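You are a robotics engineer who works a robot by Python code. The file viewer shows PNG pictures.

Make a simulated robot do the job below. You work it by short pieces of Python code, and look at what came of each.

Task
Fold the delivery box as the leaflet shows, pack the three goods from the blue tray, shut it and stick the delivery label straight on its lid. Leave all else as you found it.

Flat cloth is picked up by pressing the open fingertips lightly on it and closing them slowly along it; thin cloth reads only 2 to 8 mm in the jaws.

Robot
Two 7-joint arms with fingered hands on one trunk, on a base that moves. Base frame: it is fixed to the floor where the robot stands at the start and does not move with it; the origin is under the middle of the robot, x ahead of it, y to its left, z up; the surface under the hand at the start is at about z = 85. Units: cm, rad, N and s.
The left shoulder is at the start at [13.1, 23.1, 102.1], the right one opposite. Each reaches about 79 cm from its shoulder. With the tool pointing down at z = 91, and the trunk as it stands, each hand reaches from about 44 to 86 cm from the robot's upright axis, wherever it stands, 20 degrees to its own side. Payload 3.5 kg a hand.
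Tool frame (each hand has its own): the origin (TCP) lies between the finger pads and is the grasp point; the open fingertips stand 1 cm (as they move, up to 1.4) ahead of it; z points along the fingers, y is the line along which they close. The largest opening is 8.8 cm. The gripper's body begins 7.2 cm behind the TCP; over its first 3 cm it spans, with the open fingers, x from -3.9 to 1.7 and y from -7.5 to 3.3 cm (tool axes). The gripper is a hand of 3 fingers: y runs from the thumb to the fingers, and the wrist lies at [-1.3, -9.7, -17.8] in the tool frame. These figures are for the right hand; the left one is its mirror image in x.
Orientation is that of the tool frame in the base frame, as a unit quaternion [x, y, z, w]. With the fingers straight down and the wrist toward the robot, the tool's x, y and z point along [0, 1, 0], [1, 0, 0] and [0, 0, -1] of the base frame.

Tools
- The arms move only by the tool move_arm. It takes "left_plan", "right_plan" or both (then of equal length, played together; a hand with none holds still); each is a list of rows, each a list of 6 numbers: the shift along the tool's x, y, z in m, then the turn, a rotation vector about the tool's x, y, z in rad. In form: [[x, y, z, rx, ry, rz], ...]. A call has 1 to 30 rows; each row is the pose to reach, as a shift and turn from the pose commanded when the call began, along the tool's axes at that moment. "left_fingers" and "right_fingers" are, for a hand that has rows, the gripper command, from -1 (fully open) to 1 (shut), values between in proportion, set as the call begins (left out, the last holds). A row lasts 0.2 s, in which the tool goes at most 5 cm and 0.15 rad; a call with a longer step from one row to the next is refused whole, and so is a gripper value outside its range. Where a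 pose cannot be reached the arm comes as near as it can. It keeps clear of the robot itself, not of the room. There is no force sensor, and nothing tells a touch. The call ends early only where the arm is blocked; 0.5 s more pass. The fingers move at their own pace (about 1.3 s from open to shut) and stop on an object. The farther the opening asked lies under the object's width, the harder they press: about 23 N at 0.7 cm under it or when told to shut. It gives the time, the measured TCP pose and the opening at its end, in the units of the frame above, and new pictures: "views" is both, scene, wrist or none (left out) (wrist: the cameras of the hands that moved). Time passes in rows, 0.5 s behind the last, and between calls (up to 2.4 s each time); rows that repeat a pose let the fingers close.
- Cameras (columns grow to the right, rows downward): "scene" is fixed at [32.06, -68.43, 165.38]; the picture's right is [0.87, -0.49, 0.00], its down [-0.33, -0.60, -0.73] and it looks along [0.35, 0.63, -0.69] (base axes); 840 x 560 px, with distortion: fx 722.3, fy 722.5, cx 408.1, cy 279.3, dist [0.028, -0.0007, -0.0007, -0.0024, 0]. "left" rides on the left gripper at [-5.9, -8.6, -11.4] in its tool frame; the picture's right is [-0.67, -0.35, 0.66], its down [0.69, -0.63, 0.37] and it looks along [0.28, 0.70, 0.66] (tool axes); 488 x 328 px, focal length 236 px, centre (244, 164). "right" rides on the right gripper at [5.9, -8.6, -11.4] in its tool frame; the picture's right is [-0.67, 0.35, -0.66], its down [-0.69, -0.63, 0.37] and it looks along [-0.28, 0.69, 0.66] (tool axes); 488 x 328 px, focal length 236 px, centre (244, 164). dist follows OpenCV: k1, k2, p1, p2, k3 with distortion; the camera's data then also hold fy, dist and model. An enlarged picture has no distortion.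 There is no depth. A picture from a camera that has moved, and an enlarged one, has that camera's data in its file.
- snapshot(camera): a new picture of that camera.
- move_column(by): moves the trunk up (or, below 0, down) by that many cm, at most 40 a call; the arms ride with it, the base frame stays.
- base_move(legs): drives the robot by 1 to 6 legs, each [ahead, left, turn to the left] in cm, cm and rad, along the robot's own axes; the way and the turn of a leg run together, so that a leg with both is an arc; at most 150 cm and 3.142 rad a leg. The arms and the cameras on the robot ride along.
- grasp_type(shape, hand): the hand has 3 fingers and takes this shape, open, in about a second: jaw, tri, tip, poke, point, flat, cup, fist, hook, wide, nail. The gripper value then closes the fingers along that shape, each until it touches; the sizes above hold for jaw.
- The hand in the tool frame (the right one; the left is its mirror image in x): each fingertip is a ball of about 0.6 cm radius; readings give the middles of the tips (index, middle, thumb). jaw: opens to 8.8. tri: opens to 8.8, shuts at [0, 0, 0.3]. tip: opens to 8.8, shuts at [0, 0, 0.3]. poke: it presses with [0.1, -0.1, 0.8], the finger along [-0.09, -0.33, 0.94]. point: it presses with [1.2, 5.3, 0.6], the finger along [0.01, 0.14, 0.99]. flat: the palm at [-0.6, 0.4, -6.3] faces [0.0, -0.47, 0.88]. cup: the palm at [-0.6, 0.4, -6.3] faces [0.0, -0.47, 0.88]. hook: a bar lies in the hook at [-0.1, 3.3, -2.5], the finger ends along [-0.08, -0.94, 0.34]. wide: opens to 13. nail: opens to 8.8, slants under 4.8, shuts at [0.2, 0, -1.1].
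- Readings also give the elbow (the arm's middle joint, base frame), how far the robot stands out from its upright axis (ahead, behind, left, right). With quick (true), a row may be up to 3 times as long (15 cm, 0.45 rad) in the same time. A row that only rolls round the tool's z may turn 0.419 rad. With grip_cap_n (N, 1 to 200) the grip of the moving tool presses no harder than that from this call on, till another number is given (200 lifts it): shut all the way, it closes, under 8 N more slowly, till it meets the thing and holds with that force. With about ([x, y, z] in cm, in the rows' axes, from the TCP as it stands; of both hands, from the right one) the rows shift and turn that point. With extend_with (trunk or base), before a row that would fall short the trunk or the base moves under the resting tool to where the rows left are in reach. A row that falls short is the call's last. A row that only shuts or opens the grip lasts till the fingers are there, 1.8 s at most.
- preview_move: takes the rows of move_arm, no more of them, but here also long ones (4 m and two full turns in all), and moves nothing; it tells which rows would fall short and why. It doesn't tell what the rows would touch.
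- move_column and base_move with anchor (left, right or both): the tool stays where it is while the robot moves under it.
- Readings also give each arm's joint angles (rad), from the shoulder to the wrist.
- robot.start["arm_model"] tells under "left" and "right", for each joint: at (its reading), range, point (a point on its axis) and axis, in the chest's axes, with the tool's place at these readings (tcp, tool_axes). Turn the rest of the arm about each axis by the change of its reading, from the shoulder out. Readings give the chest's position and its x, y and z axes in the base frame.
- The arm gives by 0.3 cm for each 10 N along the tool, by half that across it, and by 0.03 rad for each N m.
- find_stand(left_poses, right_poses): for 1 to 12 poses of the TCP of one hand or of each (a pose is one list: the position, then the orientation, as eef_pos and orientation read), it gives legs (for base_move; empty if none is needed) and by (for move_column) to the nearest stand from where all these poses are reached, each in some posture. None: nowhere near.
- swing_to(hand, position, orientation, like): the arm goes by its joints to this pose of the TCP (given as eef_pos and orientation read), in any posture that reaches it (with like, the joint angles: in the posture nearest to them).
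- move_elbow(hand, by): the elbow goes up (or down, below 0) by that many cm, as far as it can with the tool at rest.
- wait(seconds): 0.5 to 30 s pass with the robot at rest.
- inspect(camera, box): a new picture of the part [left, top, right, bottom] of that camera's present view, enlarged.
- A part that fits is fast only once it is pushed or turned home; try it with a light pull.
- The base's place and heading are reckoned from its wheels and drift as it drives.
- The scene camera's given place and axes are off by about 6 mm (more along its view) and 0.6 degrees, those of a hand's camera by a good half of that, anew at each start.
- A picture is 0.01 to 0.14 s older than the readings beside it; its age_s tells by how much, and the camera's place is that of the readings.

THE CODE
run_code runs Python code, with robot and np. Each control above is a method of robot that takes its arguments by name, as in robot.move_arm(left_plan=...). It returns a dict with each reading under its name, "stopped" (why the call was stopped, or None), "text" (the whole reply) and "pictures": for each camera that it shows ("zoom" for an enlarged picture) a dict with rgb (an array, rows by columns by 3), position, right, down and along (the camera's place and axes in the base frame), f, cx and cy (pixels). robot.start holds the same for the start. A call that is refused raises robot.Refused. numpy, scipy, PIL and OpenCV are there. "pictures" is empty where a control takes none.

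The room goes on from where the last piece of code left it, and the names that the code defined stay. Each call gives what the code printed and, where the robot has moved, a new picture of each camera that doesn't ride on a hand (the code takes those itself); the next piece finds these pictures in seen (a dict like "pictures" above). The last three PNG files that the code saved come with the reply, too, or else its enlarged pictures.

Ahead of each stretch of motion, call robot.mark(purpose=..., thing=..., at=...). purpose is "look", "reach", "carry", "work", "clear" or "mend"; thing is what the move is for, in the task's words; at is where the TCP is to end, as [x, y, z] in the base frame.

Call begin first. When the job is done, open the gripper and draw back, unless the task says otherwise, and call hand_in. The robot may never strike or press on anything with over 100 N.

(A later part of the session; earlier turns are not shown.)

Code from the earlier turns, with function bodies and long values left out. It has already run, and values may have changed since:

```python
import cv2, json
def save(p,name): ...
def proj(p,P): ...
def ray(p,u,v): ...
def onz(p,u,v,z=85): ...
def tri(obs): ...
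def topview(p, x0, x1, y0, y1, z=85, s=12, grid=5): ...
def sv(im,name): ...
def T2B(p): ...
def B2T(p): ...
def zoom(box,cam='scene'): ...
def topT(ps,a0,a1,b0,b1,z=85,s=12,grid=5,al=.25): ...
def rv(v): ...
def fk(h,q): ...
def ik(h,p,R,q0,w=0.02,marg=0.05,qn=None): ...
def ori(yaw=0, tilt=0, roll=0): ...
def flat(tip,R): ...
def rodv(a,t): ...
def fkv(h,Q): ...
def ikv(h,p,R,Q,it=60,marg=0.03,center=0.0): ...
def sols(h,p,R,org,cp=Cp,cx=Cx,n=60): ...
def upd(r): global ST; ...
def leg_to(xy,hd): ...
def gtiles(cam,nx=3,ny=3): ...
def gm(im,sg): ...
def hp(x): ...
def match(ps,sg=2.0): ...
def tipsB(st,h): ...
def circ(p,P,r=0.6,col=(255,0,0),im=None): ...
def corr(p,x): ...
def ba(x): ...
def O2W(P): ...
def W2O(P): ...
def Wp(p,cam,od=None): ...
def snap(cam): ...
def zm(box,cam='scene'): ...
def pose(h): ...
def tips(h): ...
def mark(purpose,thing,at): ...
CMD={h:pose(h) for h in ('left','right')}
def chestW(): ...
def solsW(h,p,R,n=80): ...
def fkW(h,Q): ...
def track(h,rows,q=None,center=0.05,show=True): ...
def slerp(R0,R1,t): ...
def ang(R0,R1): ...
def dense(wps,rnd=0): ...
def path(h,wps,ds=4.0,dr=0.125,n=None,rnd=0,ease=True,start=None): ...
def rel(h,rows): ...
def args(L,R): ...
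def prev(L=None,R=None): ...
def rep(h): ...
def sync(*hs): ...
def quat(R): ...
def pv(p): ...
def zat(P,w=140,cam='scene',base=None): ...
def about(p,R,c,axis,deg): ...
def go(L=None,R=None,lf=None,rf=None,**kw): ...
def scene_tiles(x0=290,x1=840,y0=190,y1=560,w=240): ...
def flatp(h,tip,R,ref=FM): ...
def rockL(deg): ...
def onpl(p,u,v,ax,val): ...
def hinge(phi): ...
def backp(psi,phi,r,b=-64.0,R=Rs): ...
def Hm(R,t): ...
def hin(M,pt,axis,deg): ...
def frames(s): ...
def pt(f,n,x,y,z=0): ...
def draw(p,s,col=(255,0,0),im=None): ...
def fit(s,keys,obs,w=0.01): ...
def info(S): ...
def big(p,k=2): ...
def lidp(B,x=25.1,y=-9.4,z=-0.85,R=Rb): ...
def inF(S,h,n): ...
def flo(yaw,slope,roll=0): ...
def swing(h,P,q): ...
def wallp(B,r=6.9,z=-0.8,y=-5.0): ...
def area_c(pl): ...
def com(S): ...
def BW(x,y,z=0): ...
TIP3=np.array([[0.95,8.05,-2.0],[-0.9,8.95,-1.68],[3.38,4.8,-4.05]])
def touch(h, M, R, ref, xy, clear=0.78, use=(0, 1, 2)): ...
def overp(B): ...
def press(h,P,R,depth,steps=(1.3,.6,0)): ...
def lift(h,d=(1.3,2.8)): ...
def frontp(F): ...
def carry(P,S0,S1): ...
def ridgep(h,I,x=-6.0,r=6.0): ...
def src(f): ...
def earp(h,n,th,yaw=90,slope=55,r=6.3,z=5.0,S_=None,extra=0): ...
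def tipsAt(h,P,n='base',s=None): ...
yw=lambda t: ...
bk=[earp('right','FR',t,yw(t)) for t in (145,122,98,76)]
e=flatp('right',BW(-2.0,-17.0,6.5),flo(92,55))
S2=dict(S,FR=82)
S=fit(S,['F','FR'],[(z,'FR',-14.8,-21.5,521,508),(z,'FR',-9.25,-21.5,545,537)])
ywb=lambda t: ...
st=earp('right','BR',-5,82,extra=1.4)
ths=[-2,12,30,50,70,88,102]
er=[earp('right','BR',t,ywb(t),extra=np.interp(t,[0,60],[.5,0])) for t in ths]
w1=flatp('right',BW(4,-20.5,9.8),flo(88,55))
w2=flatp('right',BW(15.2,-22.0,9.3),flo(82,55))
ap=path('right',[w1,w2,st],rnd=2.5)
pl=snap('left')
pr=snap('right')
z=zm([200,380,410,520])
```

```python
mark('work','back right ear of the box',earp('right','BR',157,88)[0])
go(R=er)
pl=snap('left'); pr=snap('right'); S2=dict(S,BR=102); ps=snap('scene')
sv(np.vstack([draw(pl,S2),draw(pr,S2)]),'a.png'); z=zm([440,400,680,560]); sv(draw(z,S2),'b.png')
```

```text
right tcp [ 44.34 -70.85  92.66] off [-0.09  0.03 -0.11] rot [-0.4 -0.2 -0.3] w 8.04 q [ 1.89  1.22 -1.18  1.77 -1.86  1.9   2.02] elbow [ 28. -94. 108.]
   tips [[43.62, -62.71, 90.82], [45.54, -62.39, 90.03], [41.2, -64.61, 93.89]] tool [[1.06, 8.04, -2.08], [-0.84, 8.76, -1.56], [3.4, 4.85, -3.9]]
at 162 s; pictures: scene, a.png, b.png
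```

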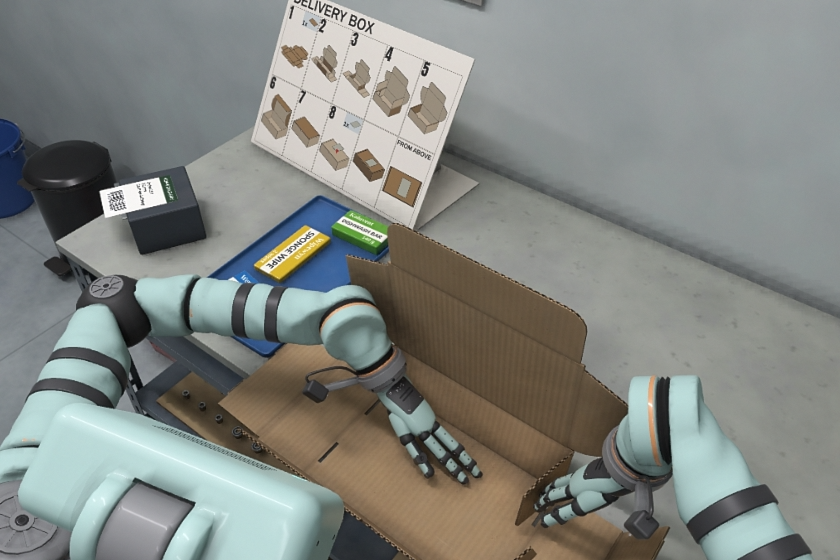

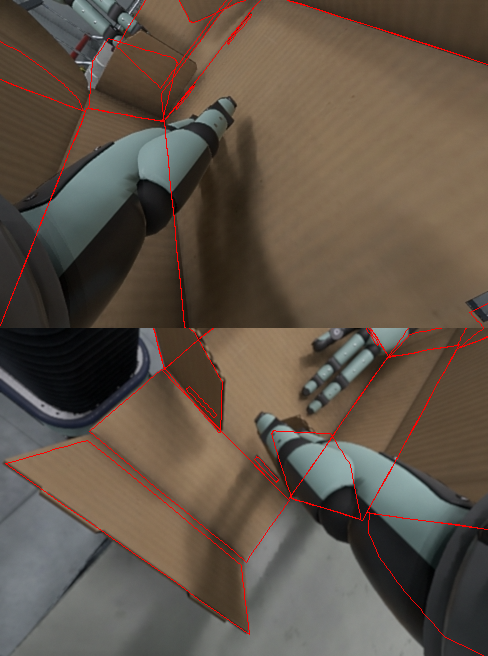

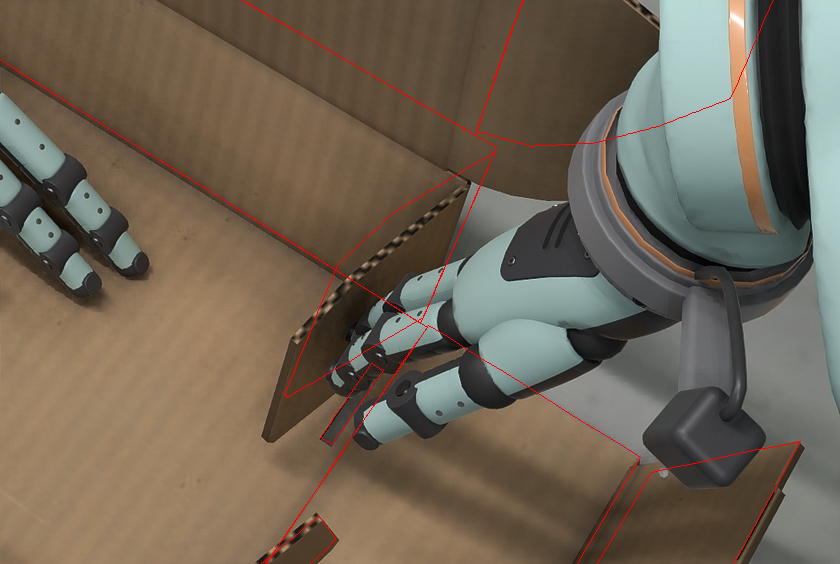

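```python
obs=[(z,'BR',14.8,-21.5,293,340),(z,'BR',9.25,-21.5,264,438),(z,'BR',16.4,-13.35,467,183),(ps,'DL',30.3,19.55,347,256)]
S=fit(S,['B','BR','D'],obs)
sv(draw(ps,S),'a.png')
# rough capsule model of the hand's rear parts (right hand, tool frame)
def rear(h,P):
    m=np.array([1 if h=='right' else -1,1,1]); d=np.array([0,.882,.471])
    pts={'knuM':TIP3[1]-8.3*d,'knuI':TIP3[0]-8.0*d,'flange':np.array([-0.3,-5.2,-11.3]),'wrist':np.array([-1.3,-9.7,-17.8]),'cam':np.array([5.9,-8.6,-11.4])}
    return {k:P[0]+P[1]@(v*m) for k,v in pts.items()}
def inP(s,n,P): return np.round((np.linalg.inv(frames(s)[n])@np.r_[P,1])[:3],1)
print({k:inP(S,'D',v).tolist() for k,v in rear('right',CMD['right']).items()})
print({k:inP(S,'D',v).tolist() for k,v in rear('left',CMD['left']).items()})
im=ps['rgb'].copy()
for h in ('left','right'):
    for k,v in rear(h,pose(h)).items(): cv2.circle(im,tuple(int(x) for x in proj(ps,v)),3,(255,0,0),-1)
sv(big(im[250:560,280:740]),'b.png')
for t,B,y in ((116,83,82),(132,80,76),(145,76,72),(157,72,70)):
    s=dict(S,B=B); P=earp('right','BR',t,y,S_=s); print(t,tipsAt('right',P).tolist(),{k:inP(s,'D',v).tolist() for k,v in rear('right',P).items()})
```

```text
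{'B': 82.73, 'BR': -0.96, 'D': 13.57} res mm [126.7 126.6   0.7   2.6]
{'knuM': [21.2, -17.6, 5.4], 'knuI': [21.9, -18.0, 7.2], 'flange': [29.4, -21.1, 5.2], 'wrist': [37.1, -22.2, 3.4], 'cam': [31.8, -23.8, 11.3]}
{'knuM': [12.6, 3.4, 6.2], 'knuI': [12.9, 4.0, 8.0], 'flange': [18.3, 10.2, 6.4], 'wrist': [24.7, 14.8, 4.9], 'cam': [19.1, 13.4, 12.7]}
116 [[1.4, -11.7, 5.7], [3.3, -11.3, 5.0], [-1.3, -13.3, 9.0]] {'knuM': [21.4, -16.0, 6.5], 'knuI': [22.0, -16.2, 8.4], 'flange': [29.6, -19.4, 6.7], 'wrist': [37.3, -20.6, 4.9], 'cam': [32.0, -21.5, 13.0]}
132 [[2.4, -9.9, 5.8], [4.3, -9.7, 5.1], [-0.5, -11.2, 9.1]] {'knuM': [21.1, -14.3, 6.6], 'knuI': [21.7, -14.4, 8.5], 'flange': [29.4, -17.6, 7.5], 'wrist': [37.2, -18.9, 6.4], 'cam': [31.4, -19.0, 14.2]}
145 [[3.6, -8.7, 5.8], [5.6, -8.6, 5.2], [0.7, -9.8, 9.1]] {'knuM': [20.8, -13.2, 6.5], 'knuI': [21.3, -13.1, 8.4], 'flange': [29.0, -16.3, 8.2], 'wrist': [36.8, -17.6, 7.7], 'cam': [30.6, -17.2, 15.1]}
157 [[5.1, -7.8, 5.9], [7.1, -7.9, 5.2], [2.1, -8.9, 9.2]] {'knuM': [20.7, -12.3, 6.0], 'knuI': [20.9, -12.2, 8.0], 'flange': [28.7, -15.4, 8.4], 'wrist': [36.5, -16.8, 8.5], 'cam': [29.8, -16.1, 15.4]}
at 162 s; pictures: a.png, b.png
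```

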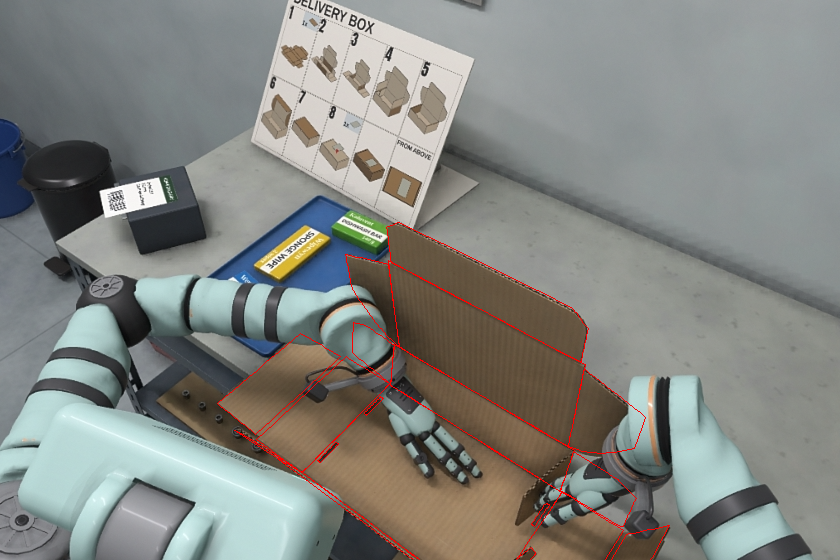

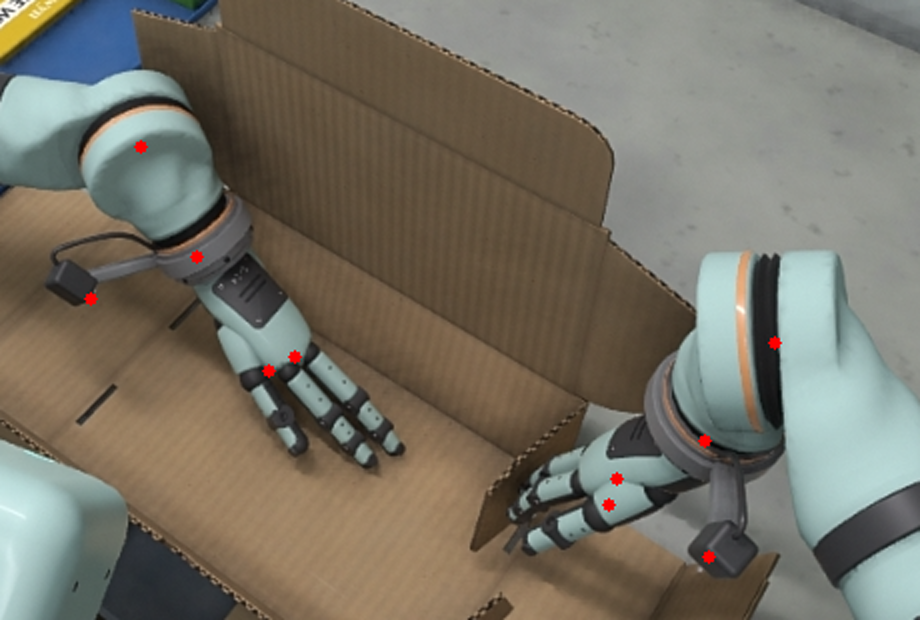

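```python
S['BR']=102; S=fit(S,['B','BR','D'],obs)
er=[earp('right','BR',t,y,S_=dict(S,B=B)) for t,B,y in ((114,83,83),(128,81,77),(141,78,73),(151,75,71),(157,73,70))]
track('right',er,show=2)
go(R=er)
z=zm([400,380,640,540]); S2=dict(S,BR=157,B=73); sv(draw(z,S2),'a.png')
```

```text
{'B': 83.07, 'BR': 102.82, 'D': 13.04} res mm [0.3 0.1 0.7 2.6]
0 [ 1.89  1.2  -1.18  1.82 -1.85  1.87  2.17] err 0.00 elbow [ 28. -94. 108.] wrist [ 44. -70. 113.]
2 [ 1.92  1.12 -1.2   1.78 -1.88  1.85  2.41] err 0.00 elbow [ 30. -92. 109.] wrist [ 44. -67. 113.]
4 [ 1.95  1.07 -1.23  1.71 -1.89  1.84  2.44] err 0.00 elbow [ 31. -90. 109.] wrist [ 46. -66. 113.]
right tcp [ 44.77 -65.12  92.84] off [-0.02  0.01 -0.09] rot [-0.4  0.1  0.2] w 8.04 q [ 1.92  1.06 -1.17  1.72 -1.94  1.9   2.43] elbow [ 31. -90. 108.]
   tips [[46.61, -57.07, 90.92], [48.61, -57.19, 90.17], [43.65, -58.22, 94.08]] tool [[1.01, 8.16, -2.06], [-0.91, 9.01, -1.65], [3.4, 4.85, -3.9]]
at 163 s; pictures: scene, a.png
```

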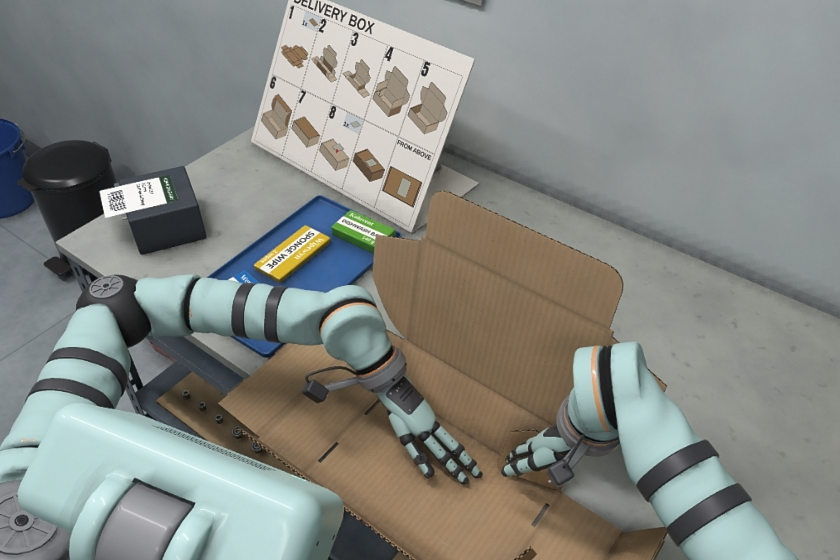

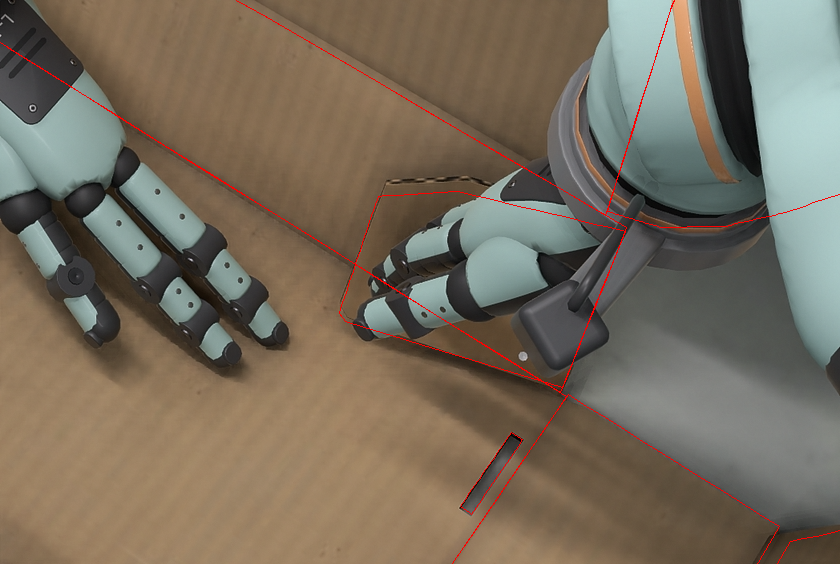

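```python
S['B']=67.5; S['D']=15
bk=[earp('right','BR',t,y,S_=S,z=z_) for t,y,z_ in ((144,71,5.2),(122,74,5.6),(98,78,6.0),(76,82,6.6))]
bk.append(flatp('right',BW(3.6,-17.2,9.5),flo(85,52))); bk.append(flatp('right',BW(3.0,-17.0,11.8),flo(87,48)))
for P in bk: print(tipsAt('right',P).tolist())
mark('clear','back right ear of the box',bk[-1][0])
go(R=bk)
pl=snap('left'); pr=snap('right'); S2=dict(S,BR=77)
sv(np.vstack([draw(pl,S2),draw(pr,S2)]),'b.png'); z=zm([440,420,650,560]); sv(draw(z,S2),'c.png')
```

```text
[[4.3, -8.7, 6.1], [6.3, -8.7, 5.4], [1.4, -9.8, 9.4]]
[[2.9, -10.8, 6.4], [4.9, -10.7, 5.8], [0.0, -12.0, 9.7]]
[[2.6, -13.5, 6.7], [4.5, -13.3, 6.0], [-0.2, -15.0, 10.0]]
[[4.3, -15.8, 6.8], [6.2, -15.4, 6.1], [1.6, -17.4, 10.1]]
[[1.7, -17.7, 10.2], [3.6, -17.1, 9.5], [-0.9, -19.6, 13.4]]
[[1.1, -17.6, 12.5], [3.0, -16.9, 11.8], [-1.4, -19.8, 15.5]]
right tcp [ 43.2  -75.26  98.5 ] off [-0.06 -0.03  0.02] rot [ 0.1 -0.1 -0. ] w 8.04 q [ 1.91  1.39 -1.09  1.74 -1.72  1.97  1.87] elbow [ 24. -97. 110.]
   tips [[42.64, -66.84, 97.68], [44.57, -66.64, 96.86], [40.12, -69.2, 100.53]] tool [[1.01, 8.16, -2.06], [-0.91, 8.72, -1.39], [3.4, 4.85, -3.9]]
at 165 s; pictures: scene, b.png, c.png
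```

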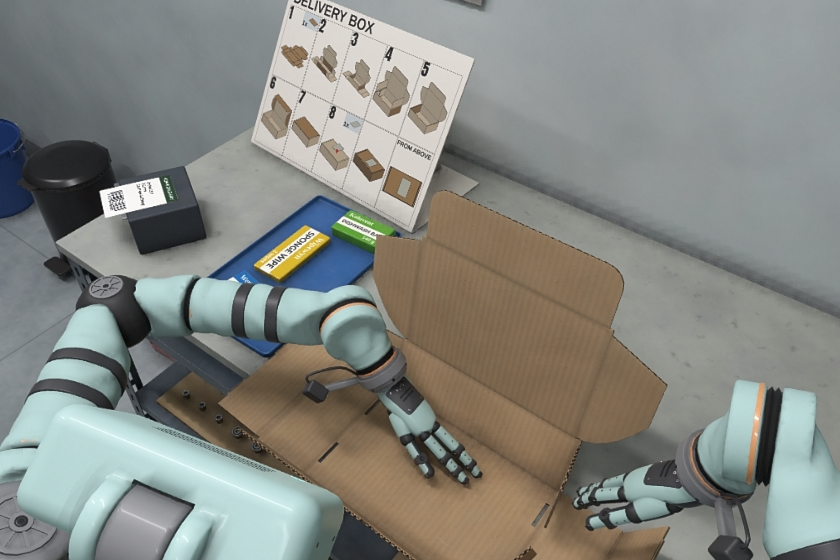

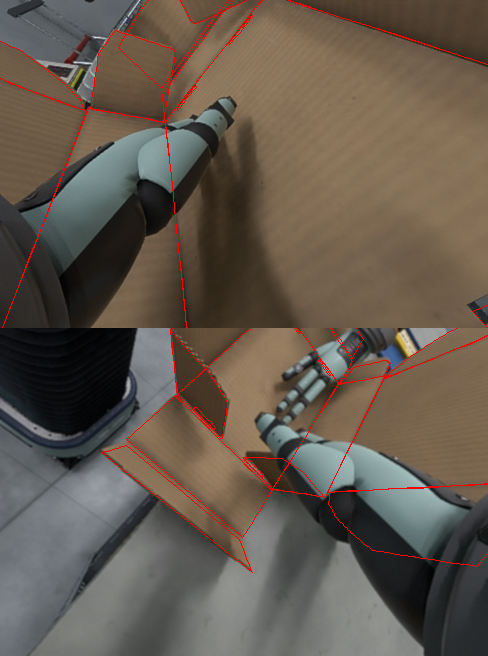

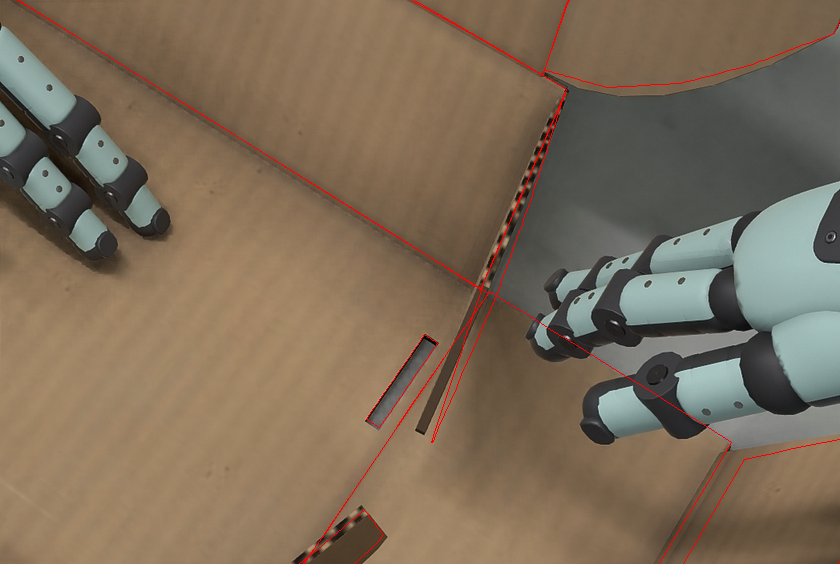

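```python
S['BR']=80
up=lift('left',(1.5,3.6,5.2))
stL=ridgep('left',-16)
w1=flatp('left',BW(1.5,24,6.5),flo(-84,22)); w2=flatp('left',BW(-6.5,34.5,3.0),flo(-78,12)); w3=flatp('left',BW(-6.3,33.5,-2.4),stL[1])
Lr=up+path('left',[w1,w2,w3,stL],start=up[-1],rnd=2.5,ds=4.4)
RR=flo(90,33)
hold=press('right',BW(3.6,20.0),RR,1.7)
r1=flatp('right',BW(3.3,-8,11.8),flo(89,42)); r2=flatp('right',BW(3.6,19,4.5),RR)
n=len(Lr)-3-3
Rr=[CMD['right']]*3+path('right',[r1,r2,(hold[0][0]+[0,0,1.0],RR)],rnd=3,n=n)+hold
for l,r in zip(Lr,Rr): print(tipsAt('left',l)[1],tipsAt('right',r)[1])
track('left',Lr,show=4); track('right',Rr,show=4); print(len(Lr),len(Rr))
prev(Lr,Rr)
```

```text
[ 4.3 -3.9  0.7] [  3.  -16.9  11.8]
[ 4.3 -3.9  2.8] [  3.  -16.9  11.8]
[ 4.3 -3.9  4.4] [  3.  -16.9  11.8]
[ 4.  -1.3  4.6] [  3.1 -14.2  11.8]
[3.6 3.  5. ] [ 3.2 -9.7 11.8]
[3.2 7.3 5.3] [ 3.3 -5.4 11.1]
[ 2.7 11.6  5.6] [ 3.4 -1.1 10. ]
[ 2.3 15.9  6. ] [3.4 3.2 8.9]
[ 1.9 20.2  6.3] [3.5 7.4 7.7]
[ 0.9 24.4  6.3] [ 3.5 11.6  6.6]
[-1.4 27.7  5.3] [ 3.5 15.9  5.4]
[-3.9 31.   4.2] [ 3.6 19.5  3.1]
[-6.1 33.9  2.6] [ 3.6 20.   1.4]
[-6.3 33.4 -1.2] [ 3.6 20.   0.4]
[-6.1 29.6 -2.4] [ 3.6 20.  -0.4]
[-6.  27.8 -2.5] [ 3.6 20.  -1.1]
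0 [ 1.64  1.07 -1.17  1.8  -1.56  1.18  2.28] err 0.00 elbow [ 30. -11. 102.] wrist [ 46. -35. 102.]
4 [ 1.63  1.3  -1.1   1.85 -1.41  1.25  2.12] err 0.00 elbow [ 25.  -6. 104.] wrist [ 45. -27. 106.]
8 [ 1.4   1.7  -1.04  1.75 -1.1   1.41  1.53] err 0.00 elbow [ 15.  -0. 107.] wrist [ 42.  -9. 106.]
12 [ 1.06  2.03 -1.26  1.66 -0.57  1.46  0.77] err 0.00 elbow [  6.   0. 111.] wrist [31.  6. 98.]
15 [ 1.01  1.95 -1.29  1.84 -0.44  1.15  0.83] err 0.00 elbow [  8.   1. 109.] wrist [31.  1. 92.]
0 [ 1.92  1.38 -1.12  1.72 -1.72  1.96  1.86] err 0.00 elbow [ 24. -97. 110.] wrist [ 44. -78. 118.]
4 [ 1.93  1.24 -1.12  1.72 -1.64  1.8   2.03] err 0.00 elbow [ 27. -94. 110.] wrist [ 45. -73. 117.]
8 [ 1.91  0.81 -1.15  1.62 -1.71  1.51  2.38] err 0.00 elbow [ 34. -84. 106.] wrist [ 45. -58. 112.]
12 [ 1.88  0.44 -1.21  1.35 -1.79  1.3   2.49] err 0.00 elbow [ 36. -73. 102.] wrist [ 46. -47. 104.]
15 [ 1.84  0.43 -1.24  1.35 -1.8   1.26  2.5 ] err 0.00 elbow [ 36. -73. 101.] wrist [ 46. -47. 102.]
16 16
every row is in reach
left fingertips at the last pose, as now bent (base frame): [[39.7, -5.6, 82.9], [41.7, -5.2, 82.6], [35.5, -3.8, 83.5]]
right fingertips at the last pose, as now bent (base frame): [[52.1, -10.3, 84.3], [53.6, -9.1, 83.6], [51.1, -14.1, 86.5]]
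at 165 s; pictures: scene
```

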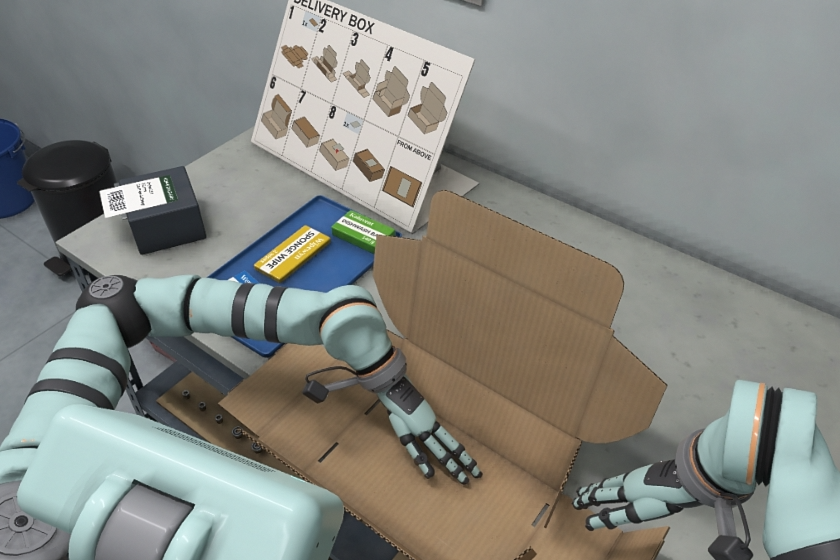

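```python
mark('reach','left inner flap of the box',stL[0])
go(L=Lr,R=Rr)
pl=snap('left'); pr=snap('right'); ps=snap('scene')
sv(np.vstack([draw(pl,S),draw(pr,S)]),'a.png'); z=zm([150,300,450,500]); sv(draw(z,S),'b.png'); info(S)
```

```text
left tcp [ 32.97 -13.75  78.51] off [-0.23  0.12  0.21] rot [ 0.2 -0.   0.1] w 0.04 q [ 0.97  1.99 -1.25  1.87 -0.42  1.15  0.82] elbow [  8.   1. 109.]
   tips [[33.5, -20.93, 83.18], [35.49, -21.29, 82.83], [30.38, -17.68, 83.63]] tool [[-0.96, 8.23, -2.26], [0.91, 8.85, -1.68], [-3.34, 4.72, -3.86]]
right tcp [ 44.55 -38.41  83.75] off [ 0.16 -0.03  0.55] rot [ 3.1 -0.2 -0.2] w 0.0 q [ 1.78  0.44 -1.12  1.41 -1.9   1.3   2.5 ] elbow [ 36. -74.  99.]
   tips [[43.49, -30.23, 85.62], [45.55, -28.98, 85.71], [41.16, -33.43, 87.48]] tool [[1.08, 8.11, -2.13], [-0.97, 9.37, -2.25], [3.4, 4.85, -3.9]]
corner (-8.7, 13.6) [ 33.002 -35.74   85.17 ]
corner (-8.7, -13.6) [ 32.953 -62.94   85.17 ]
corner (8.7, 13.6) [ 50.402 -35.772  85.17 ]
corner (8.7, -13.6) [ 50.353 -62.972  85.17 ]
left in base [[-8.23, 28.41, -1.99], [-6.24, 28.05, -2.34], [-11.36, 31.66, -1.54]]
right in base [[1.78, 19.13, 0.45], [3.83, 20.39, 0.54], [-0.55, 15.93, 2.31]]
right in B [[6.47, 19.13, 6.56], [7.34, 20.39, 4.7], [7.3, 15.93, 9.43]]
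at 169 s; pictures: scene, a.png, b.png
```

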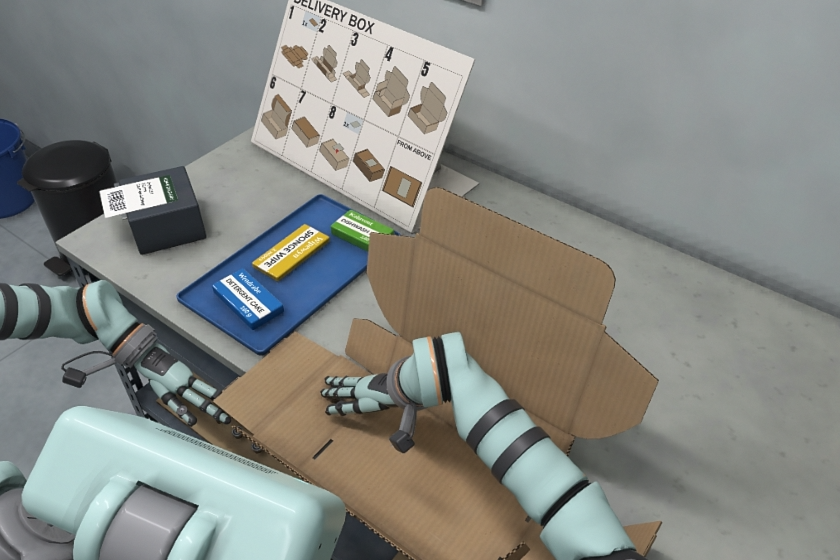

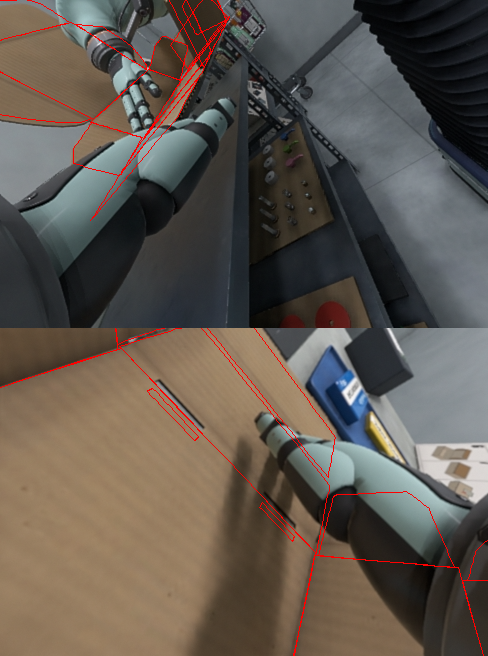

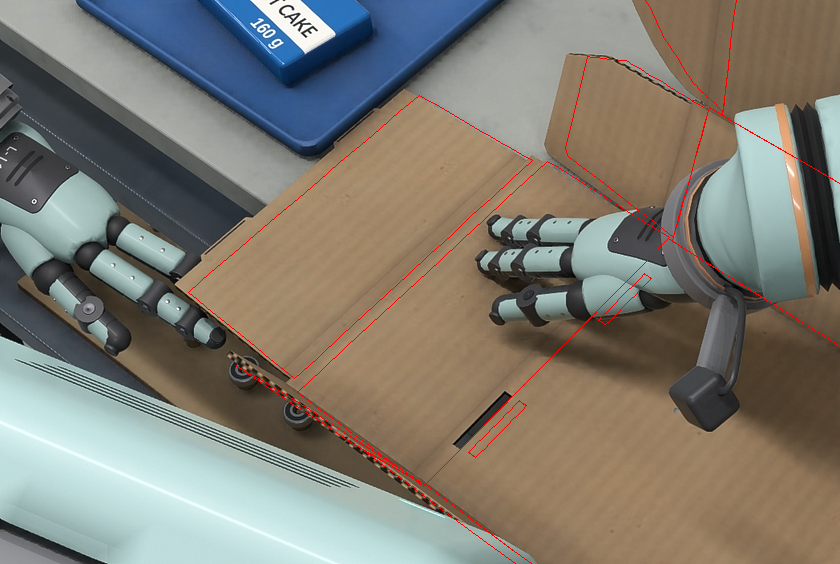

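```python
obs=[(z,'base',-2.85,12.97,508,394),(z,'base',-6.3,12.97,457,444),(z,'IL',8.05,30,405,90),(z,'IL',-8.05,30,176,284),(z,'BL',14.8,21.5,566,54),(ps,'DR',30.3,-19.55,658,380)]
S=fit(S,['a','b','yaw','BL'],obs)
d=np.array([0,-2.2,0])
Rr=[(CMD['right'][0]+d*f,CMD['right'][1]) for f in (.3,.7,1)]
S1=dict(S,b=S['b']-2.0); S_=S; S=S1; e=ridgep('left',-14); S=S_
Lr=path('left',[e],n=3)
mark('mend','delivery box',Rr[-1][0])
go(L=Lr,R=Rr)
z=zm([150,300,450,500]); ps=snap('scene'); sv(draw(z,S1),'b.png')
```

```text
{'a': 41.76, 'b': -48.47, 'yaw': 0.25, 'BL': -4.25} res mm [0.5 0.8 0.8 0.8 1.3 0.8]
left tcp [ 32.95 -14.94  78.51] off [-0.11  0.01  0.  ] rot [ 0.1 -0.1 -0.2] w 0.04 q [ 0.98  1.99 -1.23  1.91 -0.42  1.1   0.86] elbow [  8.   1. 110.]
   tips [[33.5, -22.12, 83.2], [35.53, -22.55, 82.78], [30.36, -18.87, 83.63]] tool [[-0.96, 8.23, -2.26], [0.94, 8.9, -1.59], [-3.34, 4.72, -3.86]]
right tcp [ 44.48 -40.19  83.77] off [0.09 0.39 0.57] rot [ 2.4 -0.3 -0.2] w 8.06 q [ 1.76  0.5  -1.12  1.48 -1.9   1.31  2.51] elbow [ 35. -76.  99.]
   tips [[43.44, -31.95, 85.75], [45.37, -30.77, 85.68], [41.08, -35.16, 87.43]] tool [[1.06, 8.14, -2.35], [-0.87, 9.33, -2.32], [3.4, 4.85, -3.9]]
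at 170 s; pictures: scene, b.png
```

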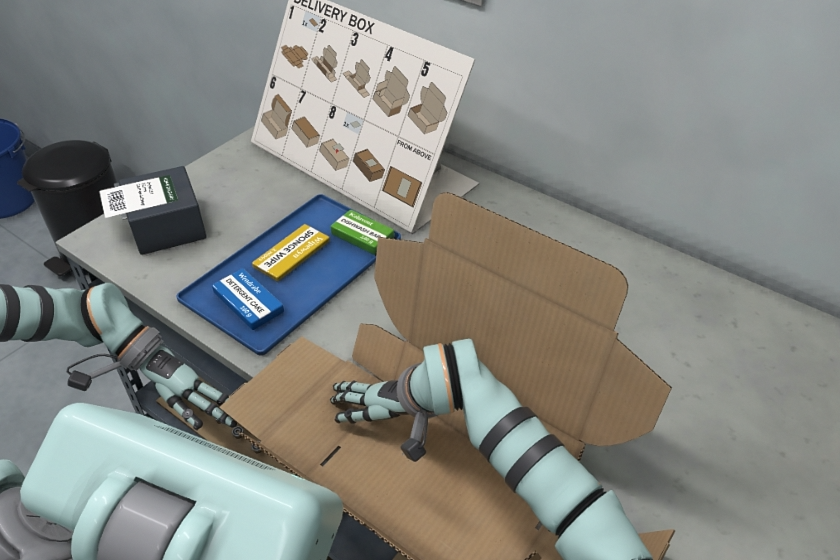

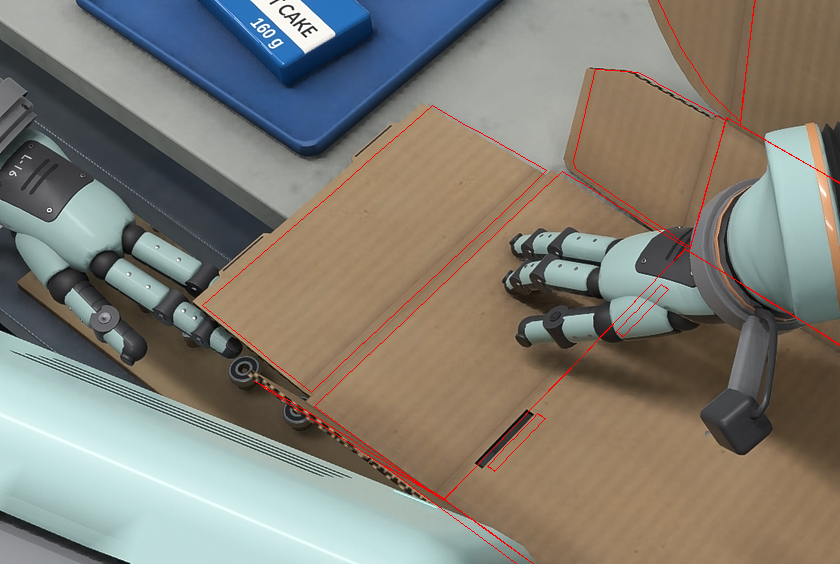

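```python
obs=[(z,'base',-2.85,12.97,530,412),(z,'base',-6.3,12.97,479,465),(z,'IL',8.05,30,424,102),(z,'IL',-8.05,30,195,300),(z,'BL',14.8,21.5,588,68),(ps,'DR',30.3,-19.55,672,390)]
S=fit(S,['a','b','yaw'],obs); info(S)
seq=[-8,0,9,19,30,42,54,66,78,90,101,111,120,128,135,141,145]
rows=[ridgep('left',I) for I in seq]
track('left',rows,show=4)
mark('work','left inner flap of the box',rows[-1][0])
go(L=rows[:8])
z=zm([150,300,450,500]); sv(draw(z,dict(S,IL=66)),'b.png'); rep('right')
```

```text
{'a': 41.54, 'b': -49.96, 'yaw': -0.06} res mm [0.4 0.5 0.7 0.6 0.8 0.8]
corner (-8.7, 13.6) [ 32.85  -36.353  85.17 ]
corner (-8.7, -13.6) [ 32.822 -63.553  85.17 ]
corner (8.7, 13.6) [ 50.25  -36.371  85.17 ]
corner (8.7, -13.6) [ 50.222 -63.571  85.17 ]
left in base [[-8.07, 27.84, -1.97], [-6.03, 27.41, -2.39], [-11.2, 31.08, -1.54]]
right in base [[1.88, 18.01, 0.58], [3.82, 19.2, 0.51], [-0.47, 14.8, 2.26]]
right in B [[6.63, 18.01, 6.52], [7.3, 19.2, 4.71], [7.28, 14.8, 9.34]]
0 [ 0.97  1.98 -1.22  1.88 -0.44  1.14  0.86] err 0.00 elbow [  8.   1. 109.] wrist [31.  0. 93.]
4 [ 1.01  2.02 -1.11  1.87 -0.55  1.26  0.96] err 0.00 elbow [  7.   1. 110.] wrist [33.  0. 98.]
8 [ 1.14  1.9  -0.89  1.84 -0.91  1.39  1.34] err 0.00 elbow [ 10.   1. 109.] wrist [ 37.  -5. 105.]
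12 [ 1.26  1.78 -0.82  1.94 -1.18  1.44  1.64] err 0.00 elbow [ 13.   1. 107.] wrist [ 38. -12. 107.]
16 [ 1.32  1.7  -0.84  1.99 -1.32  1.46  1.77] err 0.00 elbow [ 15.   0. 106.] wrist [ 39. -15. 107.]
left tcp [ 36.31 -16.12  87.45] off [-0.13  0.1  -0.01] rot [0.3 0.1 0. ] w 8.07 q [ 1.1   1.96 -0.94  1.85 -0.81  1.36  1.24] elbow [  9.   0. 110.]
   tips [[36.06, -23.8, 90.94], [38.03, -24.46, 90.41], [33.39, -20.42, 92.06]] tool [[-1.01, 8.1, -2.14], [0.88, 8.85, -1.48], [-3.34, 4.72, -3.86]]
right tcp [ 44.42 -40.09  83.98] off [0.02 0.49 0.78] rot [ 3.5 -0.5 -0. ] w 8.06 q [ 1.75  0.51 -1.11  1.48 -1.9   1.3   2.51] elbow [ 36. -76.  99.]
   tips [[43.42, -32.19, 85.58], [45.3, -31.04, 85.41], [40.99, -35.14, 87.73]] tool [[0.99, 7.85, -1.8], [-0.89, 9.01, -1.64], [3.4, 4.85, -3.9]]
at 173 s; pictures: scene, b.png
```

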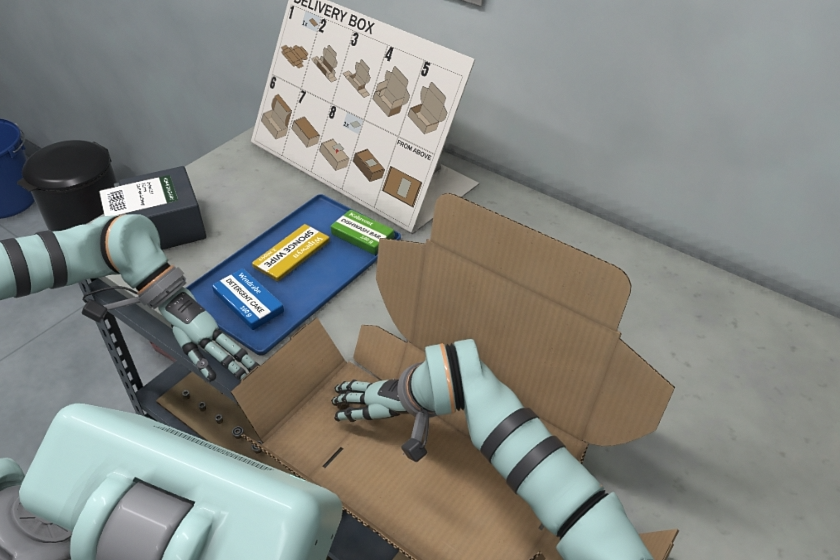

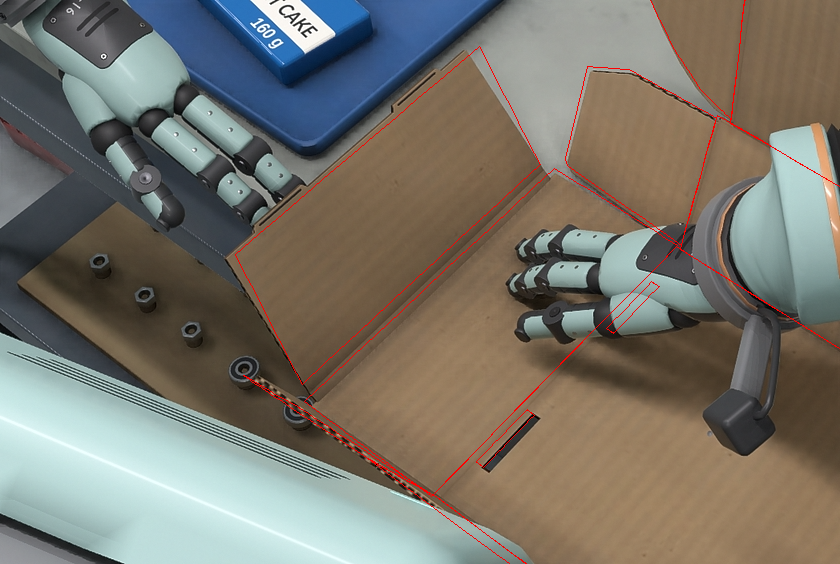

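```python
S['b']-=0.3
rows=[ridgep('left',I) for I in seq]
go(L=rows[8:])
z=zm([200,300,440,460]); sv(draw(z,dict(S,IL=145)),'a.png')
r2=[ridgep('left',I) for I in (133,114,93,72,58)]
e=r2[-1]; r2.append((e[0]+[0,1.0,0.3],e[1]))
mark('clear','left inner flap of the box',r2[-1][0])
go(L=r2)
z=zm([150,300,450,500]); sv(draw(z,dict(S,IL=64)),'b.png'); ps=snap('scene')
```

```text
left tcp [ 38.06 -23.79  88.98] off [0.21 0.09 0.18] rot [-0.4 -0.1 -0.1] w 0.0 q [ 1.3   1.71 -0.81  2.   -1.31  1.46  1.77] elbow [ 14.  -0. 106.]
   tips [[37.28, -32.07, 90.57], [39.26, -33.03, 90.45], [34.87, -28.84, 92.54]] tool [[-1.04, 8.14, -2.09], [0.91, 9.17, -2.03], [-3.34, 4.72, -3.86]]
left tcp [ 35.92 -14.8   86.77] off [ 0.05  0.11 -0.27] rot [-0.2  0.   0.2] w 0.0 q [ 1.02  1.99 -0.92  1.82 -0.74  1.37  1.13] elbow [  8.   1. 110.]
   tips [[35.72, -22.42, 90.46], [37.7, -23.03, 90.15], [33.03, -18.99, 91.5]] tool [[-1.04, 8.14, -2.09], [0.86, 8.89, -1.62], [-3.34, 4.72, -3.86]]
at 176 s; pictures: scene, a.png, b.png
```

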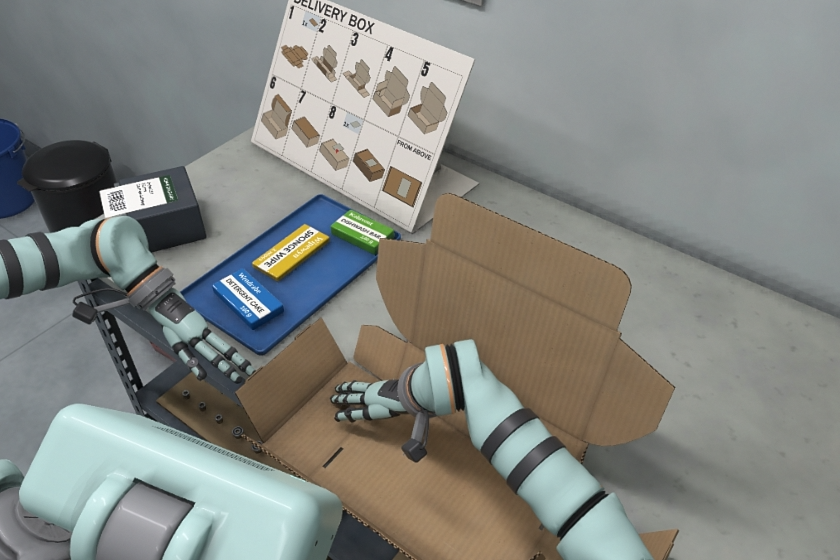

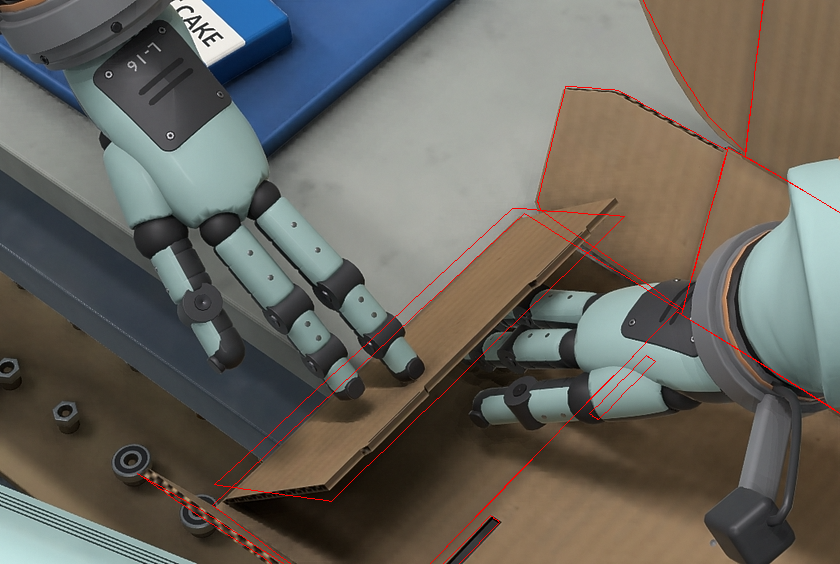

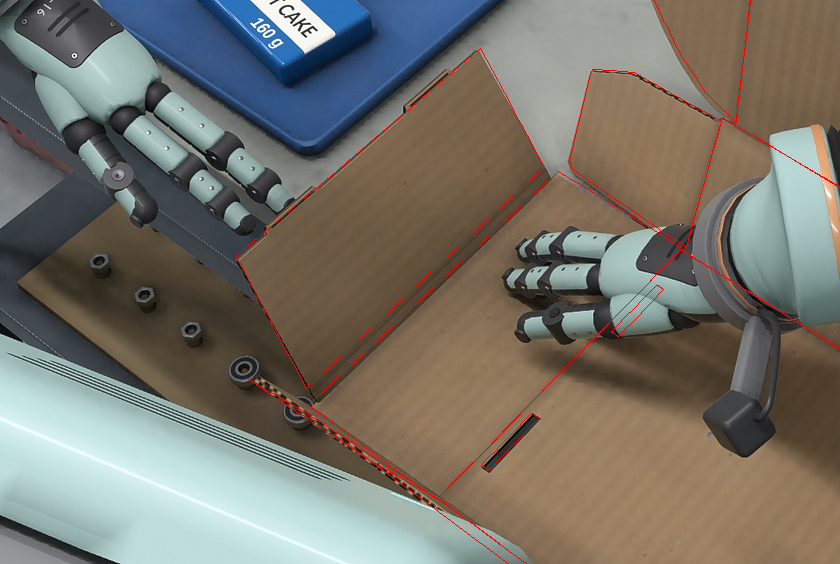

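```python
S['IL']=64; S['FL']=-4
RR=flo(90,42)
up=lift('right',(1.6,3.8,5.6))
hold=press('right',BW(2.8,0.3),RR,1.5)
hold=[(p+[0,-d,0],R) for (p,R),d in zip(hold,(0,.25,.5))]
Rr=up+path('right',[flatp('right',BW(2.8,0.5,4.5),RR),(hold[0][0]+[0,0,1.2],RR)],start=up[-1],rnd=2)+hold
stL=earp('left','FL',-6,85,extra=1.0)
w1=flatp('left',BW(-13.0,27.5,6.5),flo(-87,42))
Lr=path('left',[w1,stL],rnd=3,n=len(Rr))
for l,r in zip(Lr,Rr): print(tipsAt('left',l)[1],tipsAt('right',r)[1])
track('left',Lr,show=4); track('right',Rr,show=4)
mark('reach','front left ear of the box',stL[0])
go(L=Lr,R=Rr)
z=zm([200,330,440,490]); sv(draw(z,S),'b.png'); ps=snap('scene'); sv(draw(ps,S),'a.png')
```

```text
[-4.6 27.   5.4] [ 3.7 18.7  0.5]
[-5.8 27.   5.6] [ 3.7 18.7  2.7]
[-7.  27.   5.8] [ 3.7 18.7  4.5]
[-8.2 27.   5.9] [ 3.6 16.7  4.5]
[-9.3 27.1  6.1] [ 3.5 13.4  4.5]
[-10.5  27.2   6.2] [ 3.3 10.   4.5]
[-11.7  27.2   6.4] [3.1 6.6 4.5]
[-12.5  26.6   6.3] [2.9 3.2 4.5]
[-13.   25.4   6. ] [2.8 0.4 3. ]
[-13.1  23.6   5.5] [2.8 0.4 1.6]
[-13.2  21.9   5. ] [2.8 0.4 0.4]
[-13.2  20.1   4.5] [ 2.8  0.1 -0.3]
[-13.2  19.4   4.3] [ 2.8 -0.1 -0.9]
0 [ 1.02  2.   -0.91  1.85 -0.78  1.37  1.17] err 0.00 elbow [  7.   1. 111.] wrist [ 35.  -2. 103.]
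4 [ 1.05  2.19 -0.85  2.04 -0.91  1.39  1.3 ] err 0.00 elbow [  4.  -1. 115.] wrist [ 31.  -6. 109.]
8 [ 1.1   2.29 -0.72  2.24 -1.1   1.43  1.54] err 0.00 elbow [  1.  -3. 117.] wrist [ 28. -12. 112.]
12 [ 0.95  1.86 -0.21  2.38 -1.57  1.79  2.08] err 0.00 elbow [ 10.   1. 109.] wrist [ 28. -21. 112.]
0 [ 1.8   0.5  -1.14  1.44 -1.87  1.36  2.47] err 0.00 elbow [ 36. -75. 100.] wrist [ 46. -49. 103.]
4 [ 1.86  0.67 -1.13  1.56 -1.8   1.46  2.44] err 0.00 elbow [ 35. -80. 104.] wrist [ 45. -53. 108.]
8 [ 1.82  1.01 -1.16  1.78 -1.74  1.54  2.3 ] err 0.00 elbow [ 32. -89. 105.] wrist [ 45. -64. 108.]
12 [ 1.75  1.02 -1.2   1.81 -1.76  1.46  2.31] err 0.00 elbow [ 31. -90. 103.] wrist [ 45. -65. 104.]
left tcp [ 26.67 -22.43  92.01] off [-0.02 -0.24  0.  ] rot [ 0.1 -0.1 -0.3] w 0.0 q [ 0.67  2.1  -0.01  2.37 -1.33  1.53  2.04] elbow [  8.  -2. 115.]
   tips [[26.3, -30.69, 90.18], [28.3, -31.13, 89.51], [23.82, -28.64, 93.3]] tool [[-1.04, 8.14, -2.09], [0.91, 8.98, -1.76], [-3.34, 4.72, -3.86]]
right tcp [ 43.42 -59.5   85.25] off [-0.    0.    0.43] rot [ 2.1 -0.1 -0. ] w 0.0 q [ 1.69  1.02 -1.1   1.84 -1.8   1.5   2.32] elbow [ 31. -91. 102.]
   tips [[42.4, -50.99, 85.73], [44.32, -49.84, 85.56], [40.02, -53.95, 88.07]] tool [[1.02, 8.23, -2.22], [-0.9, 9.39, -2.28], [3.4, 4.85, -3.9]]
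at 179 s; pictures: scene, b.png, a.png
```

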